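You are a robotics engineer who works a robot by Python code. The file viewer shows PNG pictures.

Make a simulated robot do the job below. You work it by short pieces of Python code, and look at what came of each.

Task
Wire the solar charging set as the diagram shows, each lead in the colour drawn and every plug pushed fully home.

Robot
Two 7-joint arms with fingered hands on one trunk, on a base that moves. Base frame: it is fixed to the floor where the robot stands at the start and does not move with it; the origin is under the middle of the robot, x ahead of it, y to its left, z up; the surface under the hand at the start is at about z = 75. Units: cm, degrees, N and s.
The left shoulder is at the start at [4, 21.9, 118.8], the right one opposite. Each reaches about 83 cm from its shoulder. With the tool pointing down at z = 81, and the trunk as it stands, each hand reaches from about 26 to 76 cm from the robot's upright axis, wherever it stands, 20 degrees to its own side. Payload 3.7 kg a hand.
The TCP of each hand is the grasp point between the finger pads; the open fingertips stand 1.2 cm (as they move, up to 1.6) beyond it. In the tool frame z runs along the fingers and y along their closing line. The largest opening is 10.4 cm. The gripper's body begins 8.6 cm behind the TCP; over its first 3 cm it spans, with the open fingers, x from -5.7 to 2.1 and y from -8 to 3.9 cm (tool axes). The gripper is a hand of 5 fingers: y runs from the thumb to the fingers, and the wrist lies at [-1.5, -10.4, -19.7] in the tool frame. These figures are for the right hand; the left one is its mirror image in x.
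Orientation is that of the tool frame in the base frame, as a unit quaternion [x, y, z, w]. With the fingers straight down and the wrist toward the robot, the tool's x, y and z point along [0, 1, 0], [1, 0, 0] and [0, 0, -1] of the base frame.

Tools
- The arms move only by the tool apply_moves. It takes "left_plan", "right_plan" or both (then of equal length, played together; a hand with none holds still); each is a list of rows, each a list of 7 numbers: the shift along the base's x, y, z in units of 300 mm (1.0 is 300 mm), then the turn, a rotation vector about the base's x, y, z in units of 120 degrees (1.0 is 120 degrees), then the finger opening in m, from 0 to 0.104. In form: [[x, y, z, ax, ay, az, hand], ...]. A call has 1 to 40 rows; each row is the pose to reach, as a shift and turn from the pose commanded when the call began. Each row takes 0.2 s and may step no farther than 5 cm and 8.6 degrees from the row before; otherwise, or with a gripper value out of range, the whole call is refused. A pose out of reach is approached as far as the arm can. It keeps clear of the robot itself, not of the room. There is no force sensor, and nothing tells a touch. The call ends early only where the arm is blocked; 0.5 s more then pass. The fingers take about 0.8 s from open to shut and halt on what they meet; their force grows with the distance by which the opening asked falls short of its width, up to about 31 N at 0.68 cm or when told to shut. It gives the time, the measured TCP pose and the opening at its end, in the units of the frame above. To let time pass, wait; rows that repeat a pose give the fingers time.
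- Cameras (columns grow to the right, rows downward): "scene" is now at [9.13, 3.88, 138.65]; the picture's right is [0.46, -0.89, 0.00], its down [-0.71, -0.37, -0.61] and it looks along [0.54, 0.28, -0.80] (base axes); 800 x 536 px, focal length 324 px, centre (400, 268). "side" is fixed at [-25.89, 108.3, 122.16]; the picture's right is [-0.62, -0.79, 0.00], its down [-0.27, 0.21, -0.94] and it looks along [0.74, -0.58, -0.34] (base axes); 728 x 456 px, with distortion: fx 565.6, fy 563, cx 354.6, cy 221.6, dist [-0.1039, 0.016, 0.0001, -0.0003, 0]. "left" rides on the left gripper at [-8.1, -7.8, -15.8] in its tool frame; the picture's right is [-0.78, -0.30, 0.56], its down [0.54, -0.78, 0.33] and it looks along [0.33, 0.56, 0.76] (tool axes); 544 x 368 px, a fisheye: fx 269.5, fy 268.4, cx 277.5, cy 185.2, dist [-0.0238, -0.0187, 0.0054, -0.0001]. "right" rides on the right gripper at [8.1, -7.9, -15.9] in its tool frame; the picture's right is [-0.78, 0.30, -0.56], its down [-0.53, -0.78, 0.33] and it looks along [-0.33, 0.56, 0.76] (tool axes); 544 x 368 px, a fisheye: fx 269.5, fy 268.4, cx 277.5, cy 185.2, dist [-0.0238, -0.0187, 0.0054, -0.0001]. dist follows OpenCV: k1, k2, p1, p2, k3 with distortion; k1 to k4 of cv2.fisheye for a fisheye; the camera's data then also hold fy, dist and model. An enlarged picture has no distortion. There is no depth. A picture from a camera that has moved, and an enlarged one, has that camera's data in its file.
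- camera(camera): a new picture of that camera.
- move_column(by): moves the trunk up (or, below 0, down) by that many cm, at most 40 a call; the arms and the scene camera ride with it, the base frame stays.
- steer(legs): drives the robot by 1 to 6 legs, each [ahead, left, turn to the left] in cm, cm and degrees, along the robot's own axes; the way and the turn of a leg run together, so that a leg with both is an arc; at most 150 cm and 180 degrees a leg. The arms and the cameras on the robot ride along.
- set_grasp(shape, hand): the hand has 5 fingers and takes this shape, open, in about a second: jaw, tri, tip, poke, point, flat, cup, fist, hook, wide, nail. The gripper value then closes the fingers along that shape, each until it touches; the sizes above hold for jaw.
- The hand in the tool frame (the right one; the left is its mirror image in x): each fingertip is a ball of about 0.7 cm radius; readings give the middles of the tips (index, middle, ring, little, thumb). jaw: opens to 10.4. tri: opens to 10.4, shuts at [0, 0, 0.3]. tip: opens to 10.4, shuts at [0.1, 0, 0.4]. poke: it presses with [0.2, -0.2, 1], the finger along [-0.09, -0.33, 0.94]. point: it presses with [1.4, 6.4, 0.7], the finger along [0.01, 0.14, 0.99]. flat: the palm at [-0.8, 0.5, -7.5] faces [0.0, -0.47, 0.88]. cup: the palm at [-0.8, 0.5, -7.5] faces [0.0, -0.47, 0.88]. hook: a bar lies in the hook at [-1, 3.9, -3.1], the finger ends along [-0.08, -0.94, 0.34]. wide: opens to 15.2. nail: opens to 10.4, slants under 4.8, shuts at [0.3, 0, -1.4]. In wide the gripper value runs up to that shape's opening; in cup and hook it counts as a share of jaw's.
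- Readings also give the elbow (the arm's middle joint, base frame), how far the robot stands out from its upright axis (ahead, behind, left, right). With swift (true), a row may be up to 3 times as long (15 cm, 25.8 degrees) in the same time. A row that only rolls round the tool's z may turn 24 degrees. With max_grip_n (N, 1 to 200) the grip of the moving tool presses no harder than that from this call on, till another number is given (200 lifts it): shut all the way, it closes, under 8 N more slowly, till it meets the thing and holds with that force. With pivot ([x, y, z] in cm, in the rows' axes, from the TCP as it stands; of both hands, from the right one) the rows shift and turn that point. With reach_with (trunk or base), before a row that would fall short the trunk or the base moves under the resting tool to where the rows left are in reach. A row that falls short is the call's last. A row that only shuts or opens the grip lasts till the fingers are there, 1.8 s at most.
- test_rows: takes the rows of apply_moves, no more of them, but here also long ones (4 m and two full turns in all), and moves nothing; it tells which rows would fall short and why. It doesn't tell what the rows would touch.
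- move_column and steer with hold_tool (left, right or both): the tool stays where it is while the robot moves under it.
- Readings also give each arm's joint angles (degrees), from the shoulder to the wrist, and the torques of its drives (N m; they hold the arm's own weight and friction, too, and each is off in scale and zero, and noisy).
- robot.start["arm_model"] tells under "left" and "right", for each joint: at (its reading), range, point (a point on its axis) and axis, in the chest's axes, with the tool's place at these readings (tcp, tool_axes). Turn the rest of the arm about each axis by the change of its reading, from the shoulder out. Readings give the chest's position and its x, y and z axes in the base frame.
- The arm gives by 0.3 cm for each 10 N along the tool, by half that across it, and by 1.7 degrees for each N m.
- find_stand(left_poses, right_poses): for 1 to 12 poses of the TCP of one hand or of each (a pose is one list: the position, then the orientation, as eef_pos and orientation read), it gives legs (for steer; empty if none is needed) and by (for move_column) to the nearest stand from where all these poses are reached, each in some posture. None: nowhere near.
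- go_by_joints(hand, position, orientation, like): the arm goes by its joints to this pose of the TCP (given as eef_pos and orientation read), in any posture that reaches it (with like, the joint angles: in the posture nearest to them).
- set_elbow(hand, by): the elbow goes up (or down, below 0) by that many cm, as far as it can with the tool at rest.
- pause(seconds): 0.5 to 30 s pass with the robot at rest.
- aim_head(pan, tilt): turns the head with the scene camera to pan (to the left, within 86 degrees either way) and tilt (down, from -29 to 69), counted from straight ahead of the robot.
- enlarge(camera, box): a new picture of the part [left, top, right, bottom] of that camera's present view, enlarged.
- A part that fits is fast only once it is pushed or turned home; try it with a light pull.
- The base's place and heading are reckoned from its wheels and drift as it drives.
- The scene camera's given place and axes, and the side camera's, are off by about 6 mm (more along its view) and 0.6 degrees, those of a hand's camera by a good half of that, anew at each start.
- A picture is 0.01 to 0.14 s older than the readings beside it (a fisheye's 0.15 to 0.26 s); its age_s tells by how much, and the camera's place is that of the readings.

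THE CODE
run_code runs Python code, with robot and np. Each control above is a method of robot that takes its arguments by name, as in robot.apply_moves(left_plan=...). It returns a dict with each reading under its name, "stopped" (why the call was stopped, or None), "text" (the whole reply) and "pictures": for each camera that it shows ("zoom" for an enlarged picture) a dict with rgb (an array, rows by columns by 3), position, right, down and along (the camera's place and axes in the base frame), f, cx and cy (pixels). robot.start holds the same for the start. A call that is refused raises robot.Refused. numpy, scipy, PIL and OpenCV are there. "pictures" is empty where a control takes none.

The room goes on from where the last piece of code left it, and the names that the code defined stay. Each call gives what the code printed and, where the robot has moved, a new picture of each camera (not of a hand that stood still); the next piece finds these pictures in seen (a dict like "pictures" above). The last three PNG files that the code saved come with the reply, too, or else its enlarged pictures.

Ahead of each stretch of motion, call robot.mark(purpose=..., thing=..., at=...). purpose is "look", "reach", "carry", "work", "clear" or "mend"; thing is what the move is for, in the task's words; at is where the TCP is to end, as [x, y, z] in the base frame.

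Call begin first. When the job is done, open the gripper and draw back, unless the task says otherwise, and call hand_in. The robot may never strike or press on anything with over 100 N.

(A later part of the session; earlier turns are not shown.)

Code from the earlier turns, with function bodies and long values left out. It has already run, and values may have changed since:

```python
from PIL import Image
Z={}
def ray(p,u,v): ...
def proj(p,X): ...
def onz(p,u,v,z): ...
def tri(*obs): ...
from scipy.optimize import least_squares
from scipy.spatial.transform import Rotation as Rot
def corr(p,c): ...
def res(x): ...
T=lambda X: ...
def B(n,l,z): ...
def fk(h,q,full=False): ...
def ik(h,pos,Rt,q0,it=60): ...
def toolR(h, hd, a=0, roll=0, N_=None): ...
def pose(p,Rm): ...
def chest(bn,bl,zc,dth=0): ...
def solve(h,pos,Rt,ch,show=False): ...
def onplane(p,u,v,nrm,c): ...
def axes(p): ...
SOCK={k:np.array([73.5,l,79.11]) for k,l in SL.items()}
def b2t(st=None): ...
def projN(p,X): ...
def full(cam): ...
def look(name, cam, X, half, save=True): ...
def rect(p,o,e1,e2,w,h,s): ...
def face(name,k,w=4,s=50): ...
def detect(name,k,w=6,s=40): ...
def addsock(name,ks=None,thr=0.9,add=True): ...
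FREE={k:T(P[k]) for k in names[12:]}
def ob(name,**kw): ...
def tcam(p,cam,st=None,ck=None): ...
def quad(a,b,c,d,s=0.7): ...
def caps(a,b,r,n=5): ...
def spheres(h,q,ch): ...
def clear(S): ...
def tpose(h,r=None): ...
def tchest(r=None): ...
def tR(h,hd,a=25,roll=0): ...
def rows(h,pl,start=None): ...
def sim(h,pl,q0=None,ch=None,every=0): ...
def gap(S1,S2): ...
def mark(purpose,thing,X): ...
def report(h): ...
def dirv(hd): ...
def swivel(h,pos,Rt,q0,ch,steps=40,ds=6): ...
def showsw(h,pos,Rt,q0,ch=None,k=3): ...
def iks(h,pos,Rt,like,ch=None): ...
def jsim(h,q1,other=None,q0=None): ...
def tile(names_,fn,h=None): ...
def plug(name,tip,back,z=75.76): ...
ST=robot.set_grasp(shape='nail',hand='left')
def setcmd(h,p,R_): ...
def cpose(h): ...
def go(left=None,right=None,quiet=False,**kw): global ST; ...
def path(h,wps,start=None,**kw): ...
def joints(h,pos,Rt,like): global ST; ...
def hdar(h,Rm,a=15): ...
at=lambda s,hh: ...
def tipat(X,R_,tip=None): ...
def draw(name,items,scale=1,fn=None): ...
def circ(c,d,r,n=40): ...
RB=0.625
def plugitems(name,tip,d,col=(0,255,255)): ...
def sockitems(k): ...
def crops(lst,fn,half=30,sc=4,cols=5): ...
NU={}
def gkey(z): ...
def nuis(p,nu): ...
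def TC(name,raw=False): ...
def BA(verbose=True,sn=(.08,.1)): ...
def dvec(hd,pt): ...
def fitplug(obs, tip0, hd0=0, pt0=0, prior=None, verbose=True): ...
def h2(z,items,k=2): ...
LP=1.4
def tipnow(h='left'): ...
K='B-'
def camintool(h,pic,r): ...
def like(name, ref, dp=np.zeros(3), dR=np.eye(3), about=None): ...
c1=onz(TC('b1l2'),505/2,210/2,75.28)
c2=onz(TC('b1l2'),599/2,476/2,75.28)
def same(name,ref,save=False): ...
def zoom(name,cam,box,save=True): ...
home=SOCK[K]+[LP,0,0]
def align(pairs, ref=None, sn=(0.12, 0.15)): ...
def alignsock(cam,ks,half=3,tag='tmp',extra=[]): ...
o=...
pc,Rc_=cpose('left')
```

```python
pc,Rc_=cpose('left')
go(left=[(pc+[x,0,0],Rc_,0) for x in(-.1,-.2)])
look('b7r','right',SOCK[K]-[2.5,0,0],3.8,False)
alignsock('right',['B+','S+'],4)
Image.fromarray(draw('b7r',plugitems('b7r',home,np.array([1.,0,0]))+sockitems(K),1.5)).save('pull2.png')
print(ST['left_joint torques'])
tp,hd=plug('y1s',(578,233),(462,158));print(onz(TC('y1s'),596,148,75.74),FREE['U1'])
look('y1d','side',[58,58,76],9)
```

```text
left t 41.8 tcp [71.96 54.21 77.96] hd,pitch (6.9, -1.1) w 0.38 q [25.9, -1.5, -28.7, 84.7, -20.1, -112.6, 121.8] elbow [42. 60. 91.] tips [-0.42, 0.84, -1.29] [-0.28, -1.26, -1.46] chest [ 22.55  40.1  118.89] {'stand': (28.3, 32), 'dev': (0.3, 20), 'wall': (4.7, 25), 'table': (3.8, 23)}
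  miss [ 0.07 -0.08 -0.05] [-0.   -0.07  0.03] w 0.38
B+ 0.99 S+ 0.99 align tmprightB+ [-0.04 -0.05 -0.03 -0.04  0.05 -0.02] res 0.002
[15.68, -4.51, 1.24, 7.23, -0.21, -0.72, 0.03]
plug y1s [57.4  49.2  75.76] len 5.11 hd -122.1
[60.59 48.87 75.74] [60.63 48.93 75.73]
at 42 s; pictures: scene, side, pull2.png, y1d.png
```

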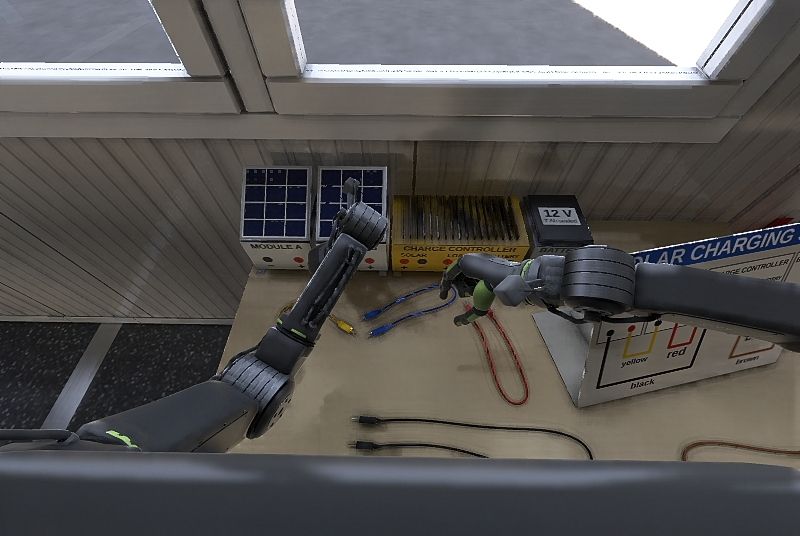

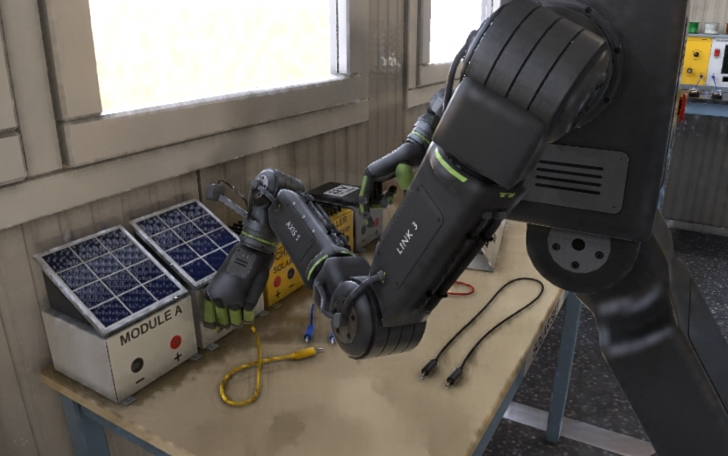

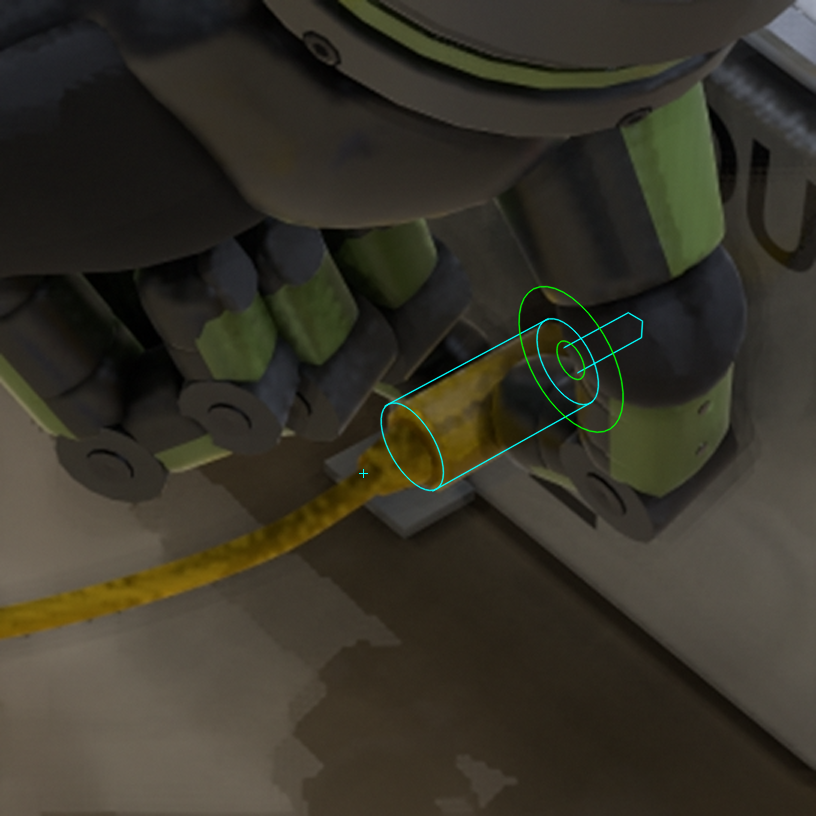

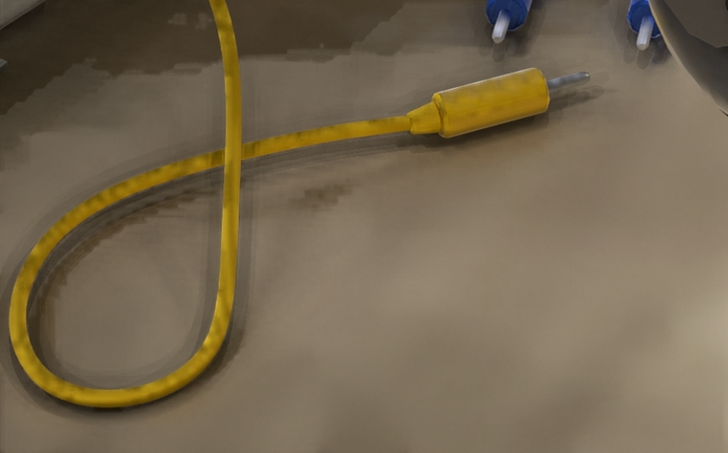

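```python
t_,h_=plug('y1d',(588,75),(408,124));tp=(tp+t_)/2;hd=(hd+h_)/2
MID={'left':np.array([-.3,-.08,-1.48]),'right':np.array([.3,-.08,-1.48])}
def grasp(h,tp,hd,back=3.25,s=0,hh=0,a=15):
    R_=tR(h,hd,a);sd_=R_[:,1];g=np.r_[tp[:2],75.75]-back*dirv(hd)
    return g+s*sd_+[0,0,hh]-R_@MID[h],R_
pc,Rc_=cpose('left')
mark('clear','yellow plug in Module B minus',pc+[-2,0,4])
go(left=[(pc+[.1,0,0],Rc_,1.6),(pc+[.1,0,0],Rc_,2.3),(pc+[.1,0,0],Rc_,2.7)],quiet=True)
pg,Rg=grasp('left',tp,hd,hh=1.7)
pl=path('left',[(pc+[-1.2,0,2.6],Rc_,2.7),(np.array([64,53,82.]),tR('left',-45,15,-5),2.7),(pg+[0,0,3],Rg,2.7),(pg,Rg,2.7)],w=7.5)
print(len(pl));q,Ss=sim('left',pl,every=8);print(min(gap(S,spheres('right',ST['right_joint angles'],tchest())) for S in Ss))
mark('reach','second yellow plug',pg-[0,0,1.6])
go(left=pl)
g=tp-3.25*dirv(hd)
look('c1l','left',g,4,False);look('c1r','right',g+[0,0,1],5,False);look('c1s','scene',g,6,False);look('c1h','scene',SOCK['B-']-[1,0,0],4,False);look('c1d','side',SOCK['B-']-[1,0,0],3.5,False)
tile(['c1l','c1r','c1s'],'c1');tile(['c1h','c1d'],'c1b')
```

```text
plug y1d [57.37 49.22 75.76] len 5.2 hd -122.4
  miss [-0.08 -0.06 -0.04] [ 0.1  -0.07  0.15] w 2.63
21
left 0 False [  22.   -8.  -20.   90.  -32. -113.  111.] elbow [40. 57. 91.]
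left 8 True [  6.  12. -30. 122. -13. -99.  74.] elbow [32. 68. 88.]
left 16 True [  5.  39. -32. 124.  31. -65.  34.] elbow [30. 81. 94.]
left 20 True [  8.  42. -37. 114.  44. -53.  14.] elbow [32. 82. 95.]
{'stand': (28.3, 32, 0), 'dev': (1.0, 20, 0), 'wall': (5.3, 25, 0), 'table': (2.1, 20, 20)}
7.6
left t 48.4 tcp [58.92 51.98 75.95] hd,pitch (-122.4, 0.4) w 2.64 q [12.1, 44.5, -42.7, 113.9, 44.6, -50.6, 17.6] elbow [33. 83. 96.] tips [-0.22, 2.1, -1.31] [-0.27, -2.07, -1.52] chest [ 22.6   40.37 118.86] {'stand': (40.8, 24), 'dev': (6.8, 10), 'wall': (22.8, 30), 'table': (2.2, 20)}
  miss [-0.22  0.14  0.  ] [-0.29  0.22 -0.1 ] w 2.64
at 48 s; pictures: scene, left, side, c1.png, c1b.png
```

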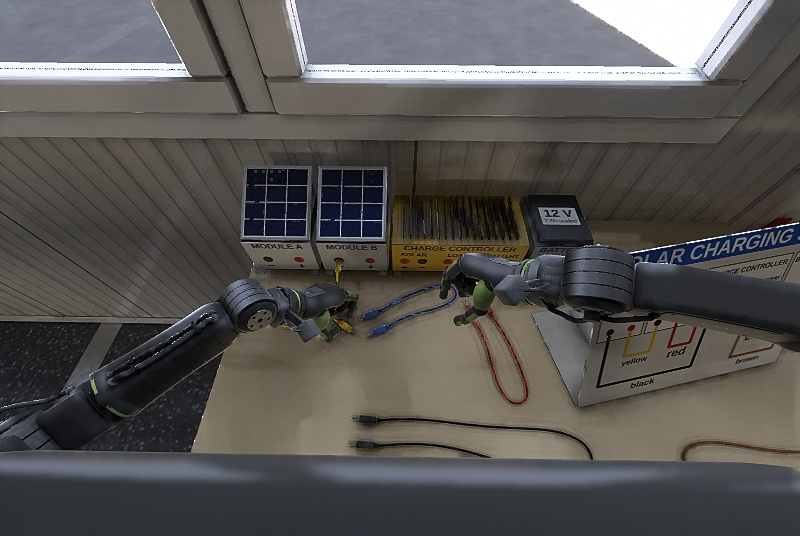

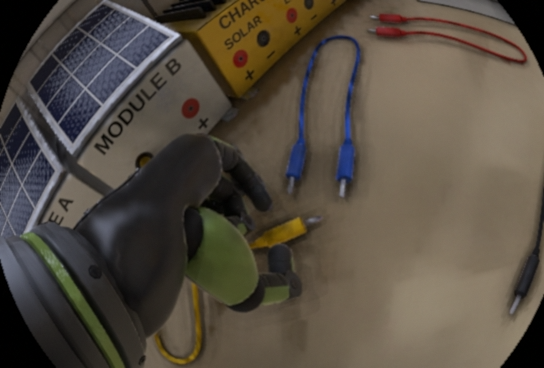

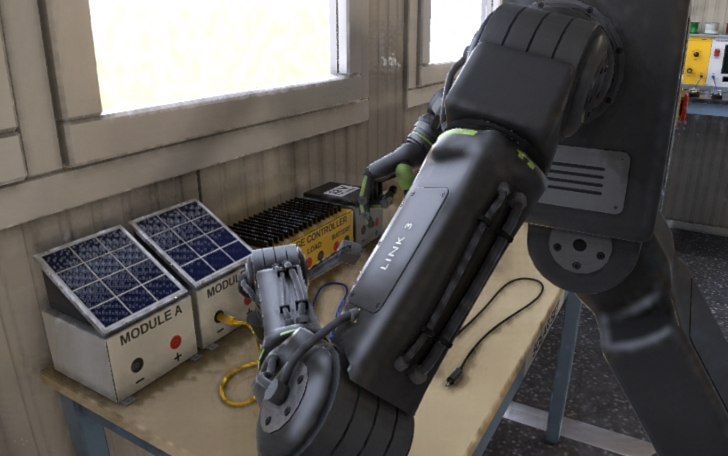

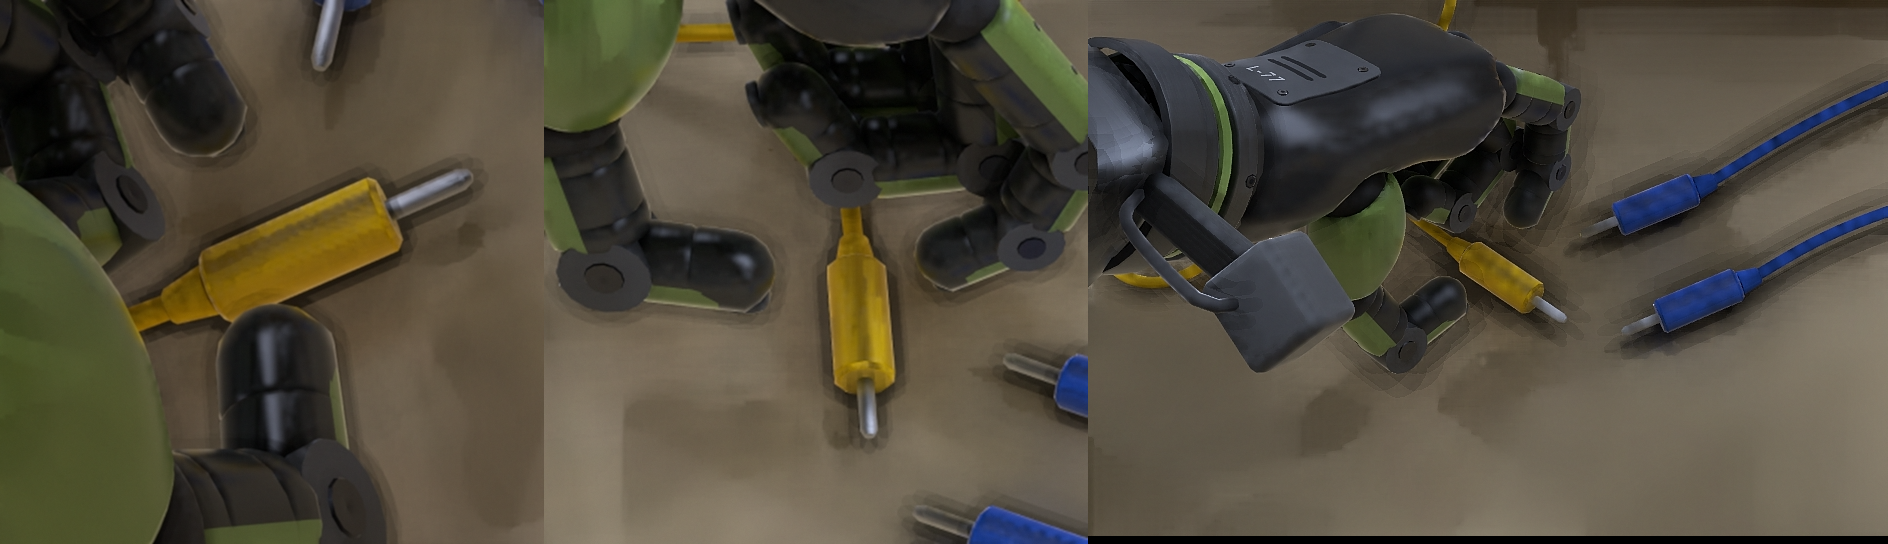

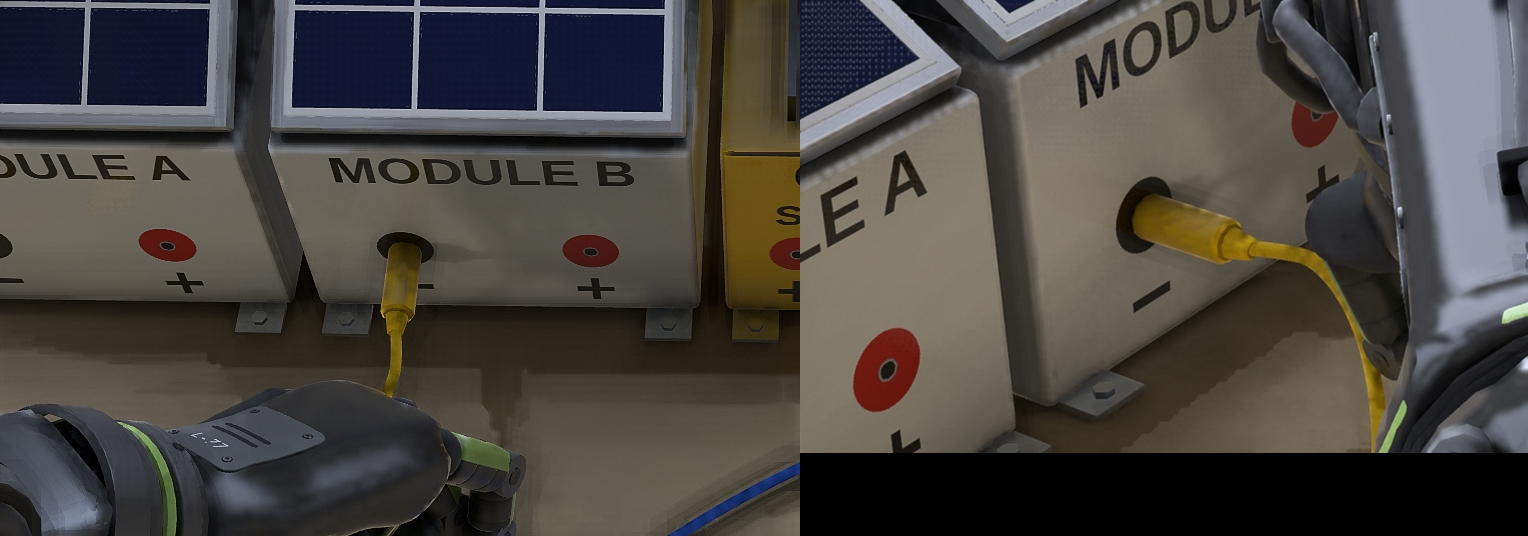

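```python
def homecheck(k,cam='side',half=2.6,sc=1.5,ref=None):
    n='hc'+cam+k;look(n,cam,SOCK[k]-[1.5,0,0],half,False)
    return draw(n,plugitems(n,SOCK[k]+[LP,0,0],np.array([1.,0,0]))+sockitems(k)[:1],sc)
Image.fromarray(homecheck('B-',sc=2)).save('hc.png')
def rel(obs,tp,hd,sd_):
    for nm,o in obs.items():
        X,e=tri(*[(TC(z),u,v) for z,u,v in o]);print(nm,e,'back',((tp-X)@dirv(hd)).round(2),'lat',((X-tp)@sd_).round(2),'h',(X-tp)[2].round(2))
X,e=tri(*[(TC(z),u,v) for z,u,v in[('c1l',472,176),('c1r',870-544,436),('c1s',1565-1088,318)]]);print(X,e,tp)
rel({'thumb':[('c1l',276,360),('c1r',733-544,268),('c1s',1443-1088,301)],'index':[('c1l',197,108),('c1r',950-544,255),('c1s',1526-1088,207)]},X,hd,Rg[:,1])
```

```text
[57.47 49.21 75.62] [0.15, 0.14, 0.01] [57.39 49.21 75.76]
thumb [0.03, 0.16, 0.14] back 3.33 lat -2.14 h 1.75
index [0.04, 0.1, 0.11] back 3.25 lat 2.14 h 1.57
at 48 s; pictures: hc.png
```

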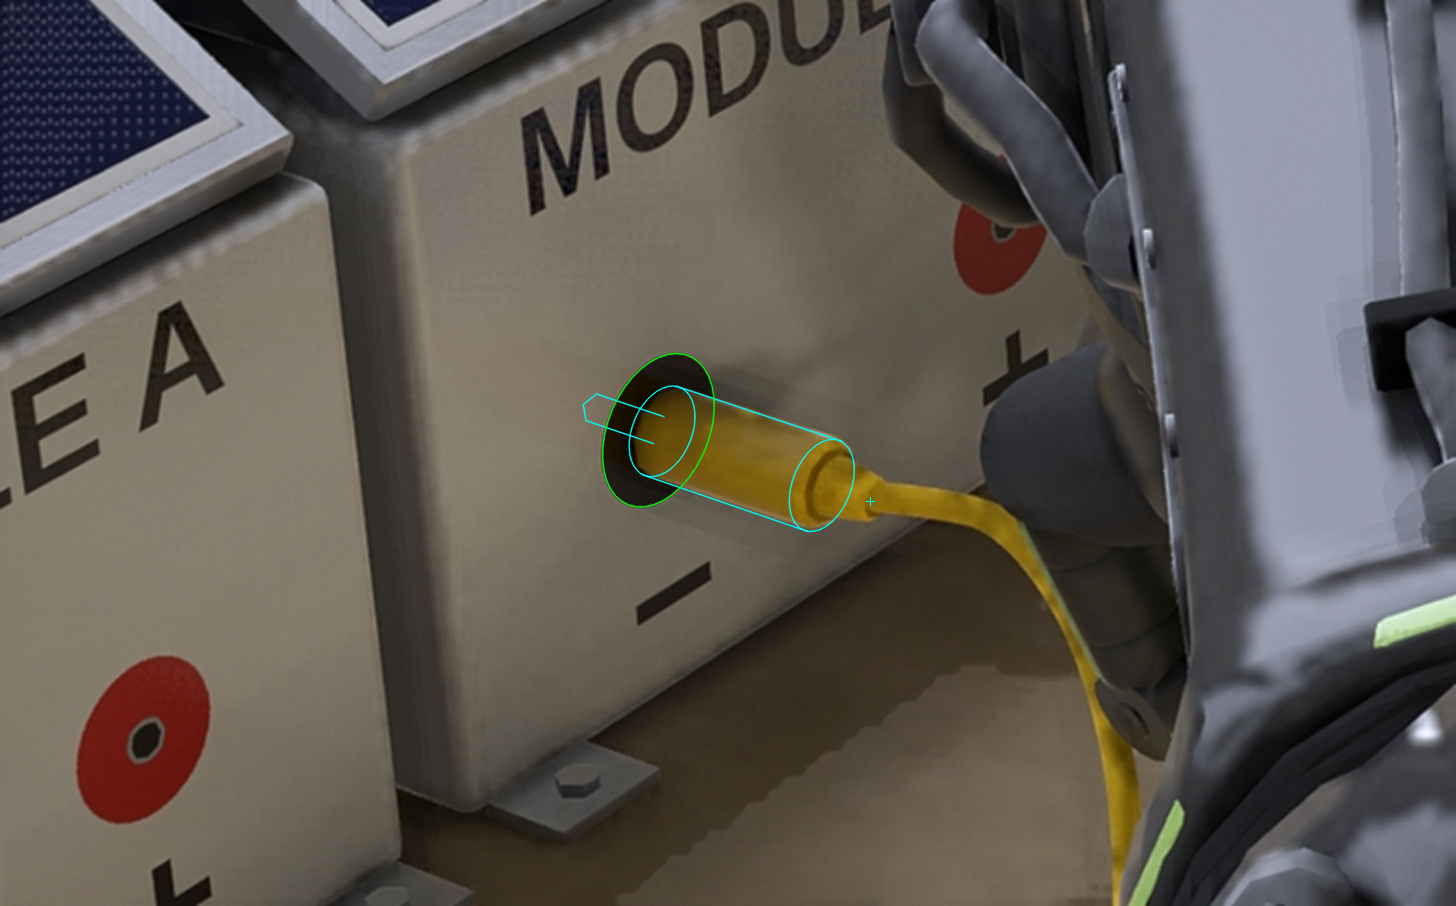

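```python
pg,Rg=grasp('left',tp,hd,hh=.1,back=3.2);print(pg)
pc,_=cpose('left')
go(left=[(pc+(pg-pc)*t,Rg,w) for t,w in((.4,2.6),(.75,2.4),(1,2.3))]+[(pg,Rg,0),(pg,Rg,0)],max_grip_n=9)
look('c2l','left',g,4,False);look('c2r','right',g,4,False);tile(['c2l','c2r'],'c2')
```

```text
[59.11 51.79 74.34]
left t 50.4 tcp [59.14 51.94 74.34] hd,pitch (-122.2, 0.4) w 0.85 q [11.4, 43.5, -43.4, 111.4, 44.0, -48.5, 16.3] elbow [32. 83. 96.] tips [-0.39, 0.83, -1.35] [-0.26, -1.32, -1.6] chest [ 22.59  40.35 118.86] {'stand': (40.8, 24), 'dev': (6.8, 10), 'wall': (23.1, 30), 'table': (0.6, 20)}
  miss [ 0.03  0.14 -0.01] [-0.29  0.23  0.06] w 0.85
at 51 s; pictures: scene, left, side, c2.png
```

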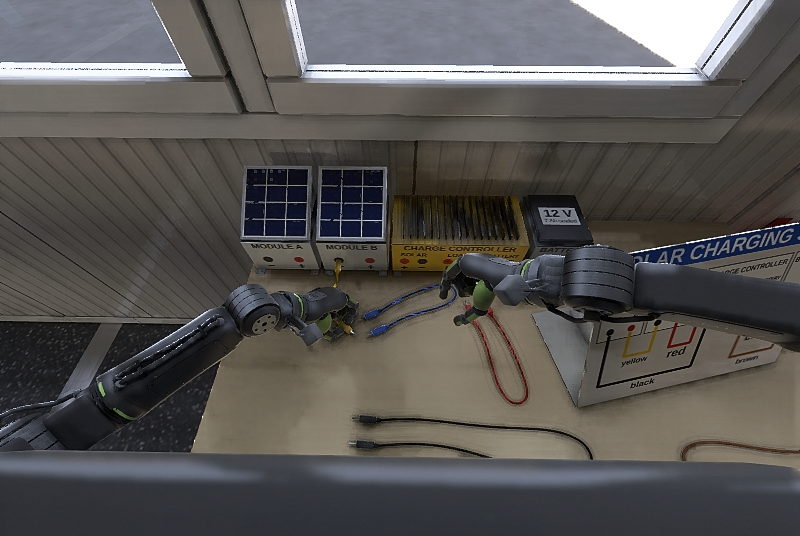

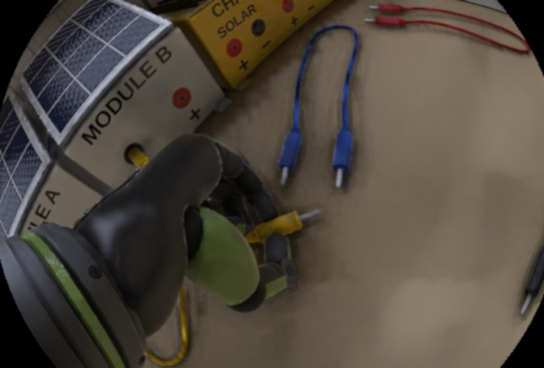

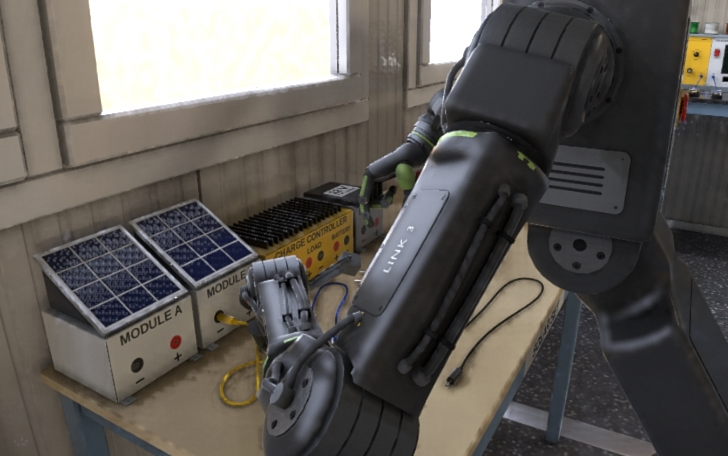

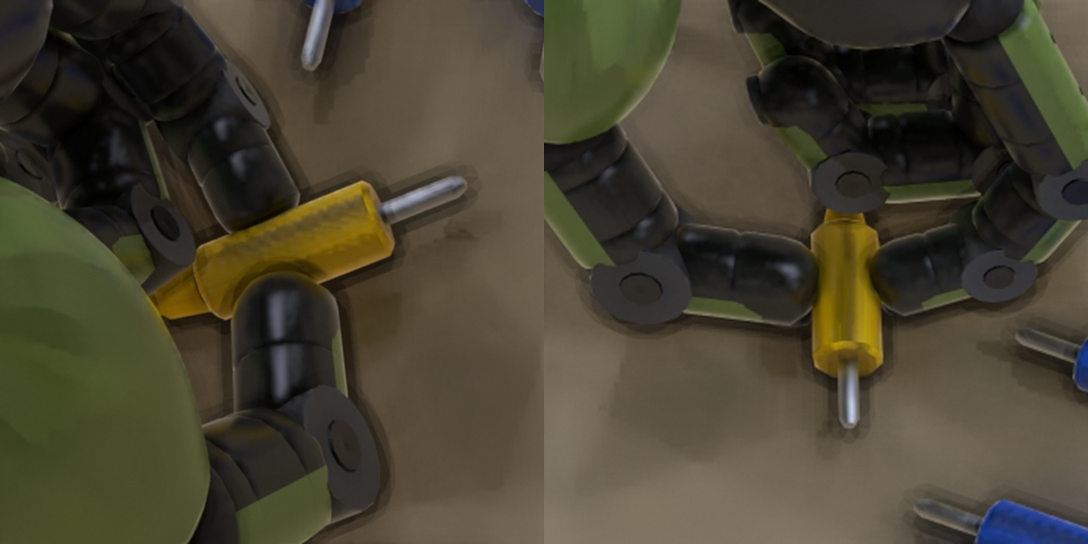

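```python
def toolpt(h,name,uv,z,pose_):
    X=onz(TC(name),*uv,z);return X
TIP=np.array([-3.4,-.2,-.45]);K='A+'
ro=-5;Ri=Rot.from_euler('x',ro,degrees=True).as_matrix()@tR('left',2,15);pre=tipat(SOCK[K]-[3.2,0,0],Ri)
pc,Rc_=cpose('left')
mark('carry','second yellow plug to Module A plus',pre)
pl=[(pc+[0,0,z],Rc_,0) for z in(.6,1.4)]
go(left=pl,quiet=True)
pl=path('left',[(pc+[0,.5,5],tR('left',-115,15),0),(np.array([61,58,83.]),tR('left',-60,15,ro/2),0),(pre,Ri,0)],w=6.5)
q,Ss=sim('left',pl)
go(left=pl,max_grip_n=14)
X=SOCK[K]-[3,0,0]
look('d1l','left',X+[.7,0,0],3.6,False);look('d1r','right',X,5,False);look('d1s','scene',X,6,False);look('d1d','side',X,5,False)
tile(['d1l','d1r'],'d1');tile(['d1s','d1d'],'d1b')
```

```text
miss [ 0.23  0.   -0.06] [-0.29  0.23  0.06] w 0.56
left 21 True [  13.    7.  -21.  102.  -25. -110.  108.] elbow [35. 65. 89.]
{'stand': (35.8, 32, 20), 'dev': (5.3, 20, 21), 'wall': (10.1, 25, 21), 'table': (3.8, 23, 21)}
left t 56.9 tcp [67.07 63.24 77.9 ] hd,pitch (2.0, -0.2) w 0.53 q [13.0, 7.1, -21.7, 102.2, -25.3, -110.5, 108.1] elbow [35. 65. 89.] tips [-0.41, 0.9, -1.29] [-0.31, -1.25, -1.55] chest [ 22.47  40.19 118.93] {'stand': (35.6, 32), 'dev': (5.5, 20), 'wall': (10.2, 25), 'table': (4.1, 23)}
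  miss [-0.06 -0.06  0.1 ] [0.17 0.07 0.02] w 0.53
at 57 s; pictures: scene, left, side, d1.png, d1b.png
```

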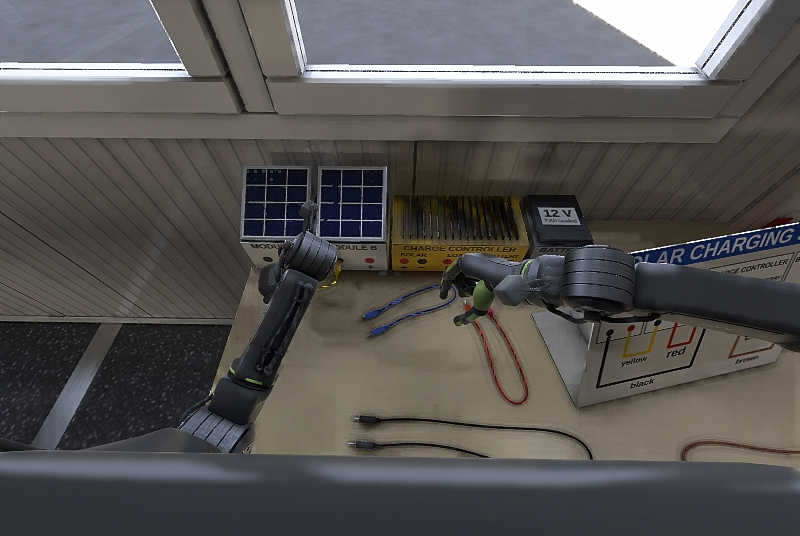

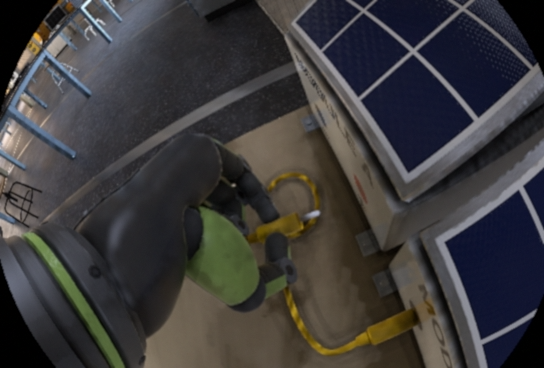

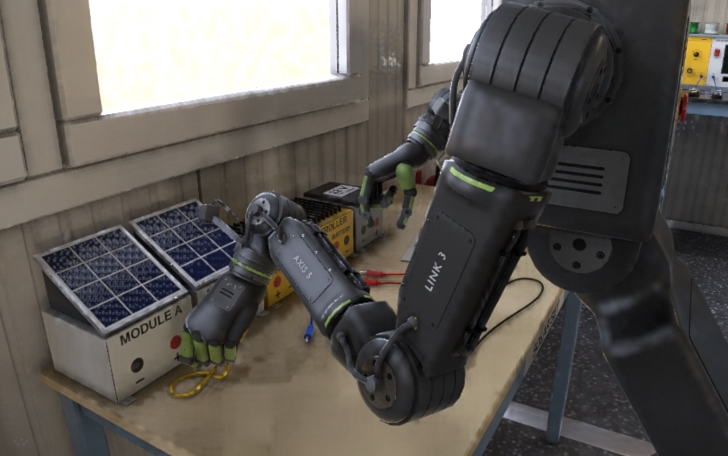

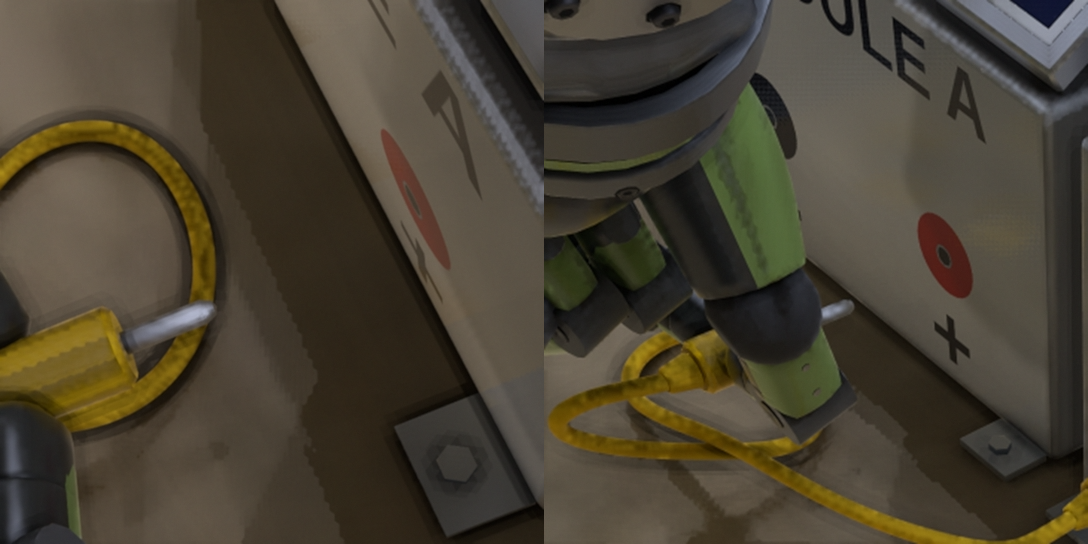

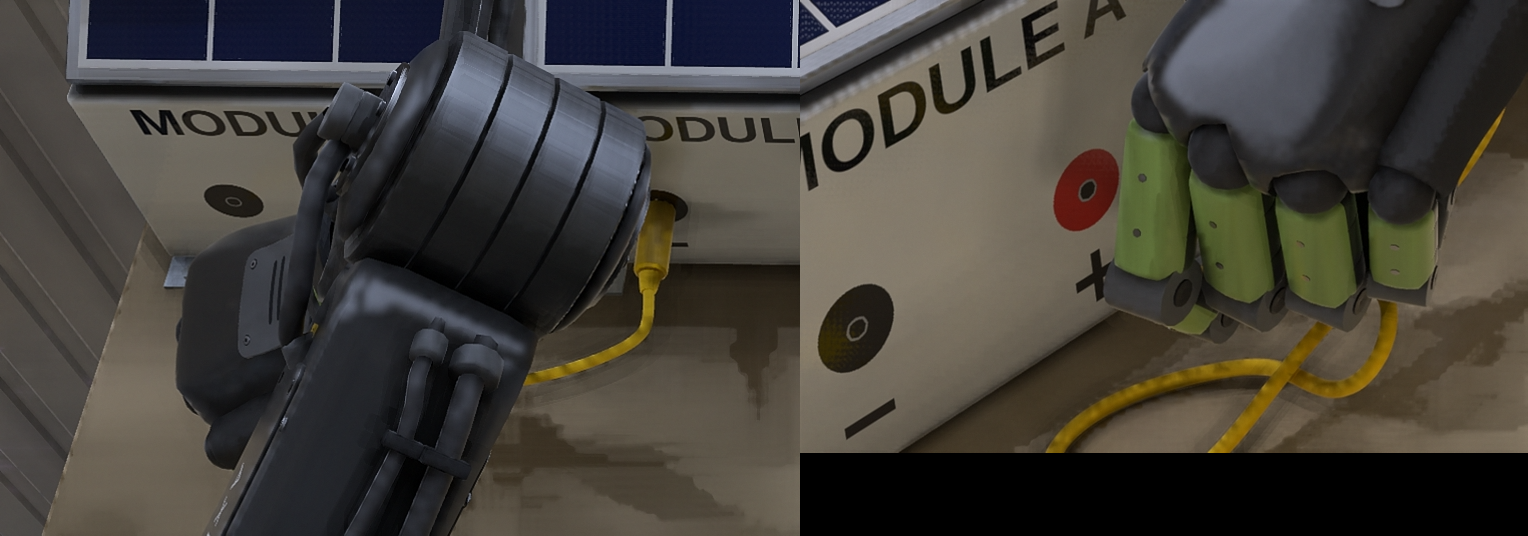

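```python
dl_=detect('d1l',K);dr_=detect('d1r',K);print(dl_,dr_)
align([('d1l',SOCK[K],dl_[0] if dl_ and dl_[1]>.85 else np.array([415.5,199])),('d1l',FREE['bA2'],np.array([456,463.5]))])
align([('d1r',SOCK[K],dr_[0]),('d1r',FREE['bA2'],np.array([1000.5-544,442]))])
o=[('d1l','pt',0,215,311),('d1l','e',RB,2,347),('d1l','e',RB,103,308),('d1l','e',RB,130,386),('d1l','e',RB,66,412),('d1r','pt',0,309,305),('d1r','pt',5.15,123,378)]
tp,d=fitplug(o,SOCK[K]-[3.2,0,0]);print('need',SOCK[K]-tp)
Image.fromarray(np.hstack([draw(n,plugitems(n,tp,d)+sockitems(K),1.8) for n in['d1l','d1r']])).save('d2.png')
```

```text
(array([414.94, 199.53]), 0.9369862079620361, array([ 0.  , -0.16,  0.38])) (array([400.79, 255.71]), 0.9859125018119812, array([0.  , 0.04, 0.04]))
align d1l [-0.06 -0.01  0.07 -0.03  0.01  0.02] res 0.005
align d1r [-0.02 -0.04  0.   -0.01  0.05 -0.04] res 0.007
tip [70.39 62.95 79.17] hd,pitch [-1.2  -1.48] rscale 0.946 +- [0.02 0.03 0.04 0.72 1.04] maxres 1.8
need [ 3.11  0.37 -0.06]
at 57 s; pictures: d2.png
```

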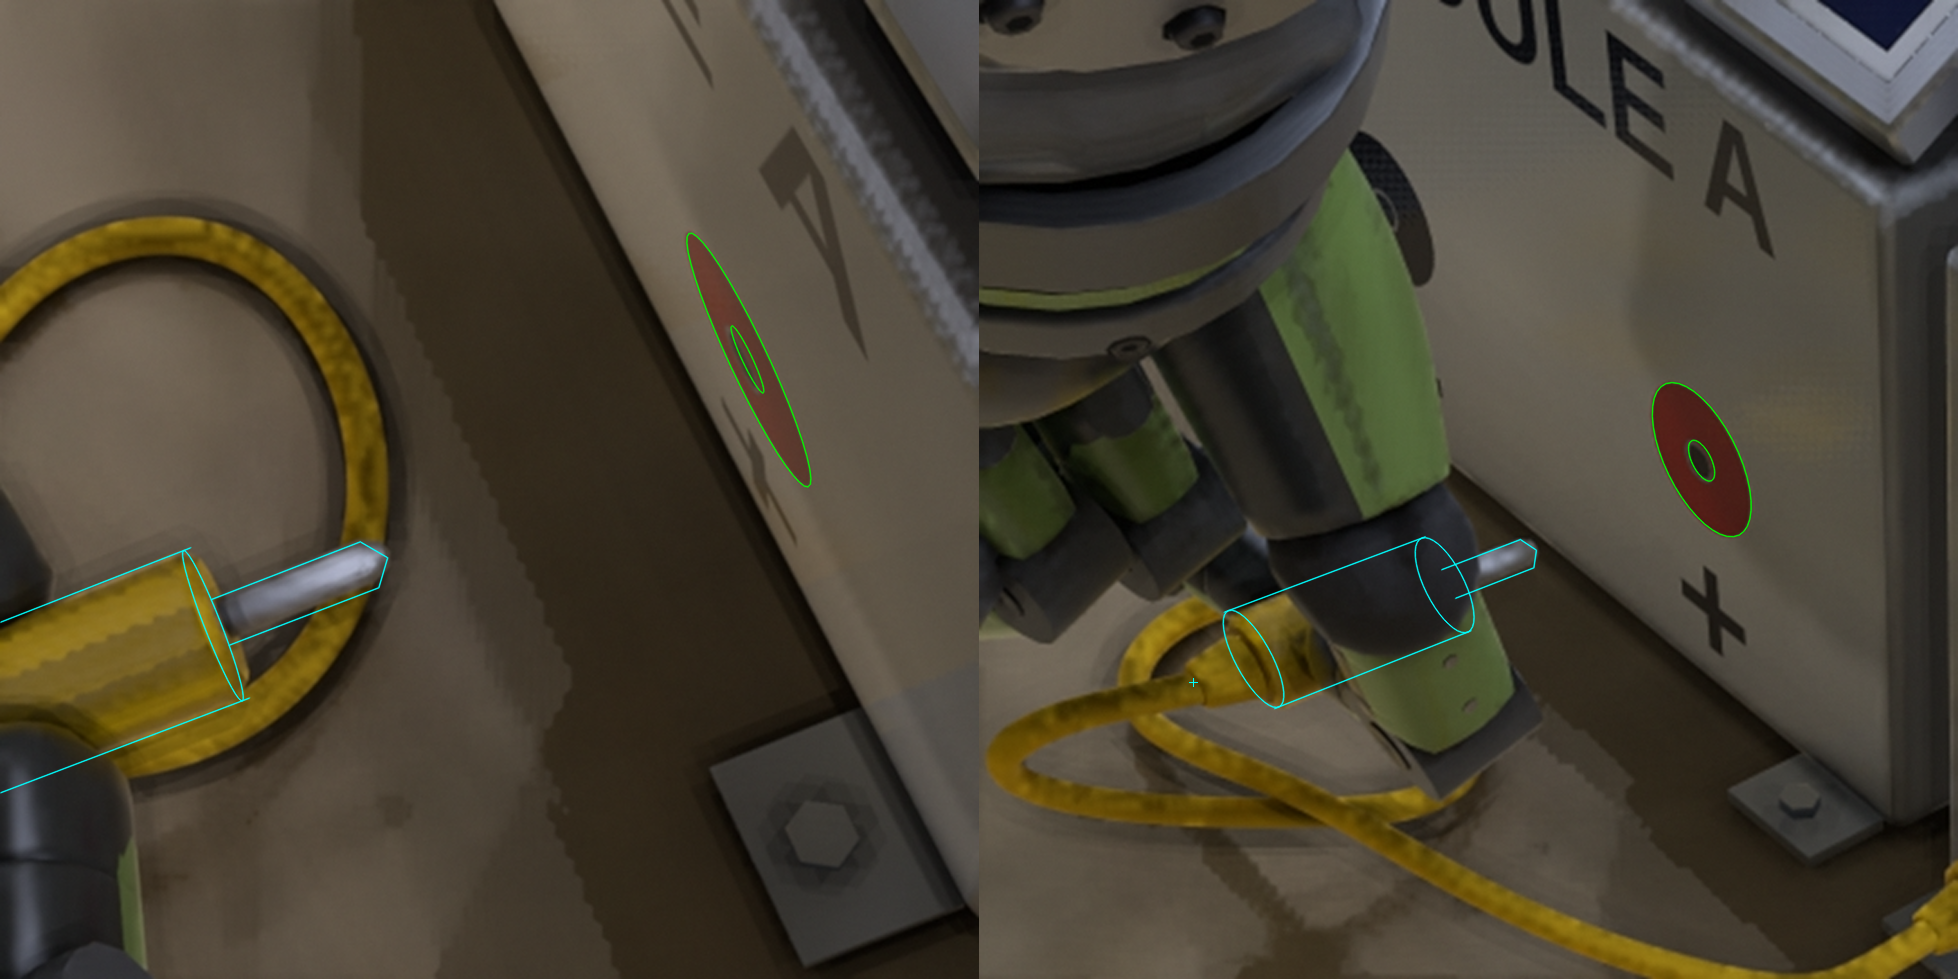

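```python
RB=.6;LP=1.35
def lineup(h,K,tp,d,gap_=.35,n=4):
    pc,Rc_=cpose(h);ax=np.cross(d,[1,0,0]);dR=Rot.from_rotvec(ax).as_matrix()
    tgt=SOCK[K]-[gap_,0,0];pn=tgt+dR@(pc-tp);dl=pn-pc
    ts=np.linspace(0,1,n+1)[1:];pl=[]
    for t in ts:
        u=min(1,t*1.6);tt=1-(1-t)**1.5
        pl.append((pc+dl*[tt,u,u],Rot.from_rotvec(ax*u).as_matrix()@Rc_,0))
    go(**{h:pl});return tgt,dR
mark('work','yellow plug into Module A plus',cpose('left')[0]+[4.5,.37,0])
tgt,dR=lineup('left',K,tp,d)
look('d3l','left',SOCK[K]-[1.2,.8,0],3,False);look('d3r','right',SOCK[K]-[2,0,0],4.5,False)
alignsock('right',['B+'],4,extra=[('d3r',FREE['bA2'],projN(TC('d3r'),FREE['bA2'])[0])][:0])
Image.fromarray(np.hstack([draw(n,plugitems(n,tgt,np.array([1.,0,0]))+sockitems(K)+[(FREE['bA2'][None],(255,0,255))],1.8) for n in['d3l','d3r']])).save('d3.png')
print(ST['left_joint torques'])
```

```text
left t 58.7 tcp [69.95 63.52 77.71] hd,pitch (3.0, 1.3) w 0.51 q [16.3, 6.0, -20.5, 96.7, -25.2, -107.1, 109.3] elbow [37. 65. 89.] tips [-0.41, 0.9, -1.29] [-0.21, -1.34, -1.52] chest [ 22.49  40.18 118.93] {'stand': (36.0, 32), 'dev': (2.7, 20), 'wall': (7.9, 25), 'table': (3.9, 23)}
  miss [ 0.03 -0.09  0.06] [-0.1  -0.03 -0.16] w 0.51
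B+ 0.99 align tmprightB+ [-0.01 -0.03 -0.03 -0.04  0.03 -0.02] res 0.001
[12.6, 1.09, 2.21, 6.72, -0.43, 0.18, -0.03]
at 59 s; pictures: scene, left, side, d3.png
```

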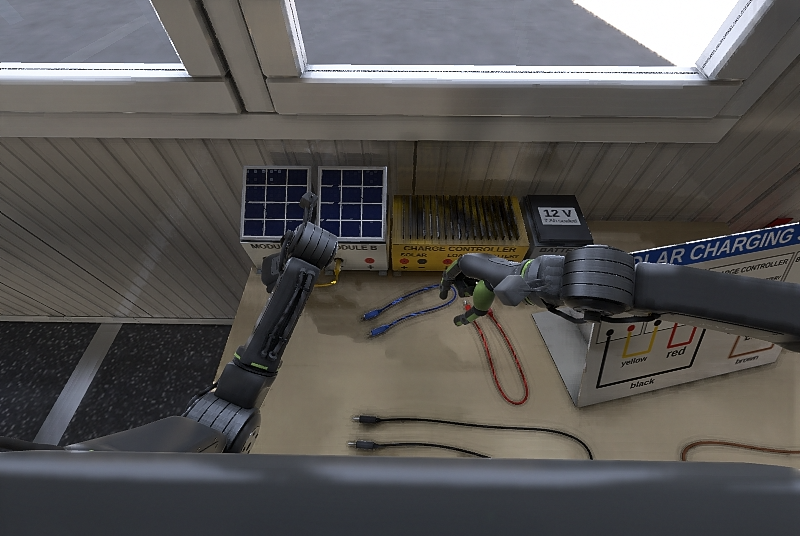

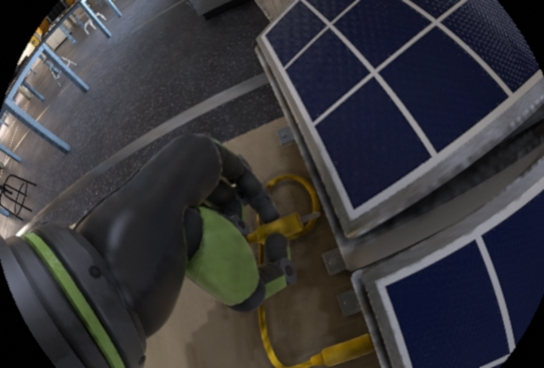

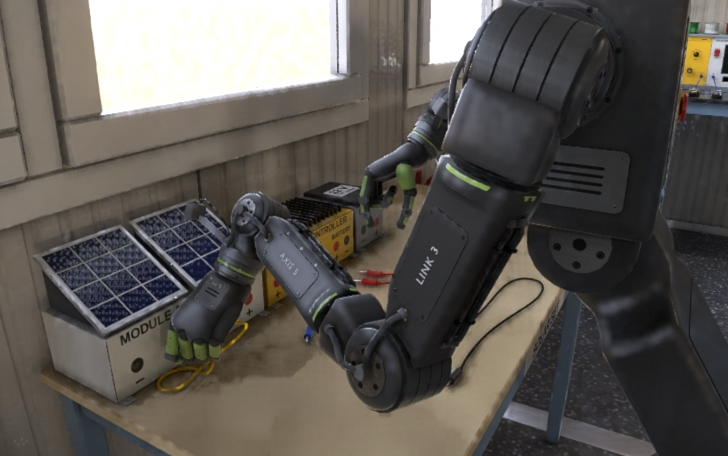

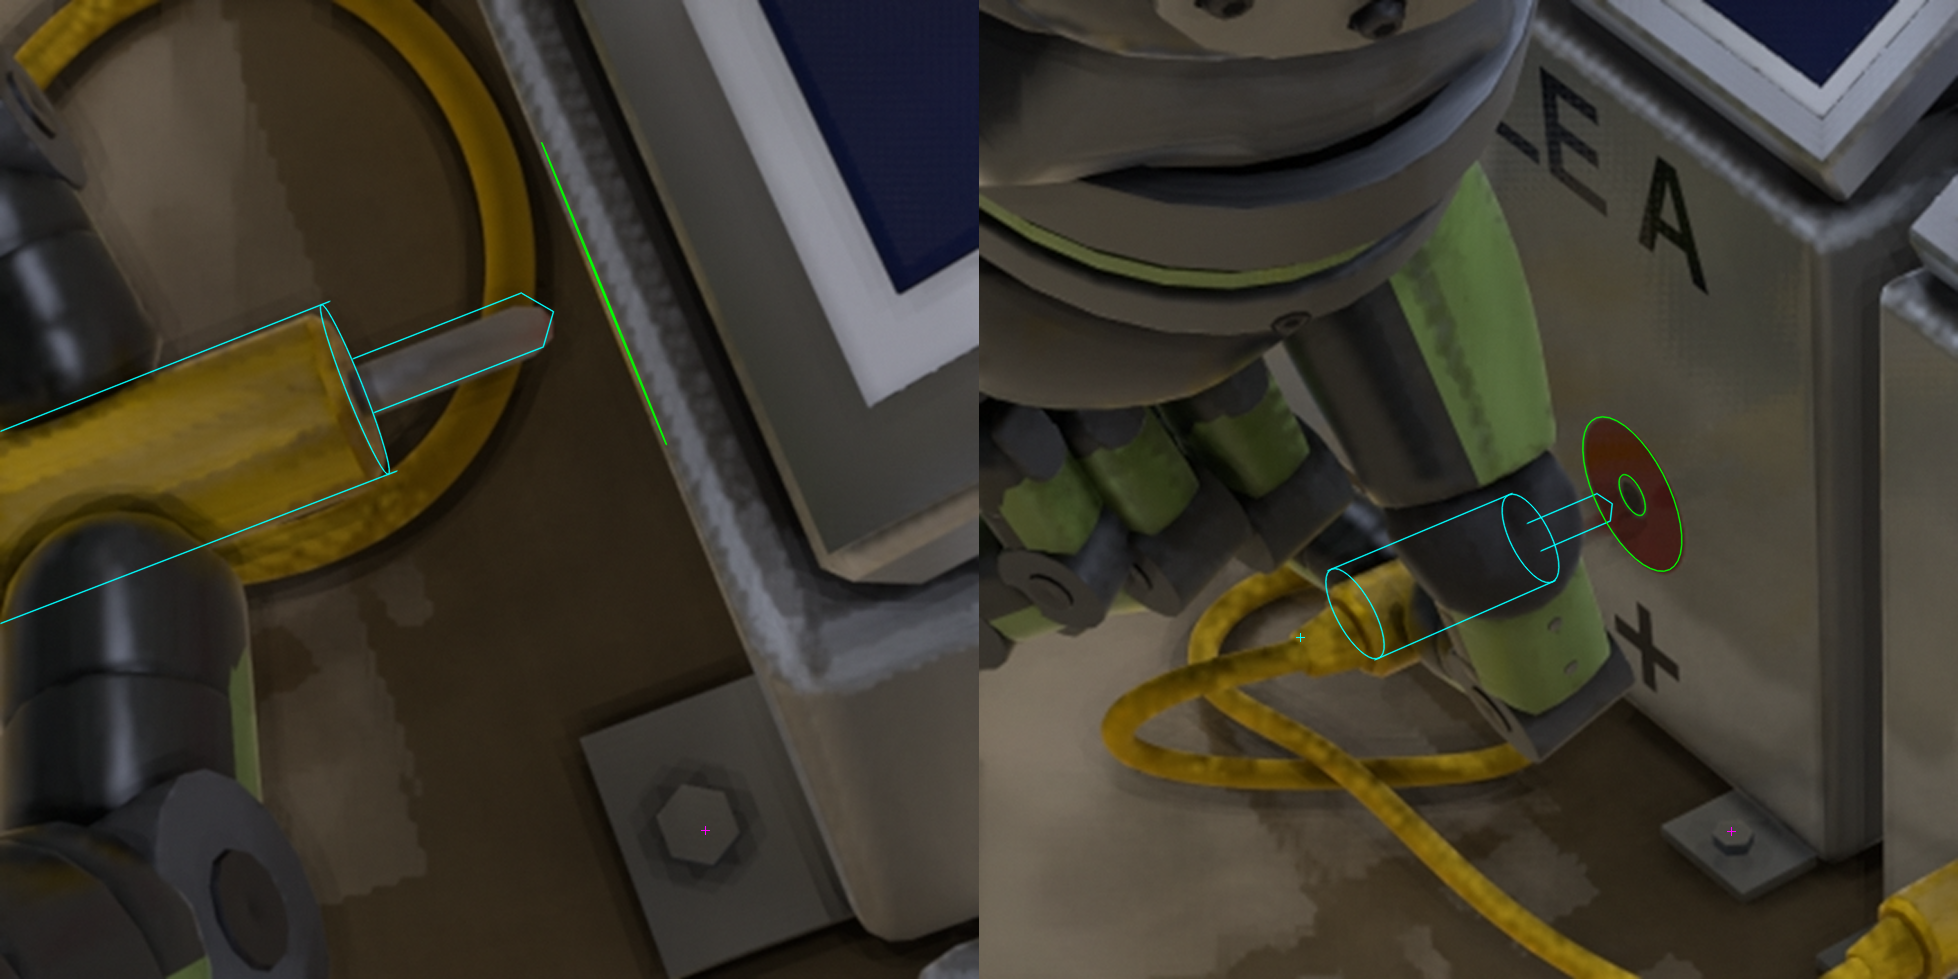

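```python
crops([('d3r',349,284),('d3r',180,366),('d3r',419,464),('d3l',388,458),('d3l',306,176)],'cr',half=20,sc=8)
k=1.8;f=lambda u,v:np.array([(u+.5)/k-.5,(v+.5)/k-.5])
align([('d3l',FREE['bA2'],f(698,824))])
dr_=detect('d3r',K);print(dr_)
align([('d3r',SOCK[K],dr_[0]),('d3r',FREE['bA2'],f(1733-979,834))])
o=[('d3l','pt',0,*f(551,318)),('d3l','e',RB,*f(2,437)),('d3l','e',RB,*f(305,315)),('d3l','e',RB,*f(375,487)),('d3l','e',RB,*f(250,535)),('d3r','pt',0,*f(1609-979,511)),('d3r','pt',5.1,*f(1301-979,655))]
tp,d=fitplug(o,tgt);print('need',SOCK[K]-tp)
```

```text
align d3l [ 0.02 -0.04 -0.01 -0.03 -0.01 -0.  ] res 0.001
(array([363.59, 275.73]), 0.9565361738204956, array([ 0.  , -0.05, -0.01]))
align d3r [ 0.    0.01 -0.03 -0.04 -0.    0.02] res 0.005
tip [73.1  63.28 79.05] hd,pitch [-0.1  1.9] rscale 1.018 +- [0.02 0.03 0.04 0.65 1.04] maxres 2.0
need [0.4  0.05 0.06]
at 59 s; pictures: cr.png
```

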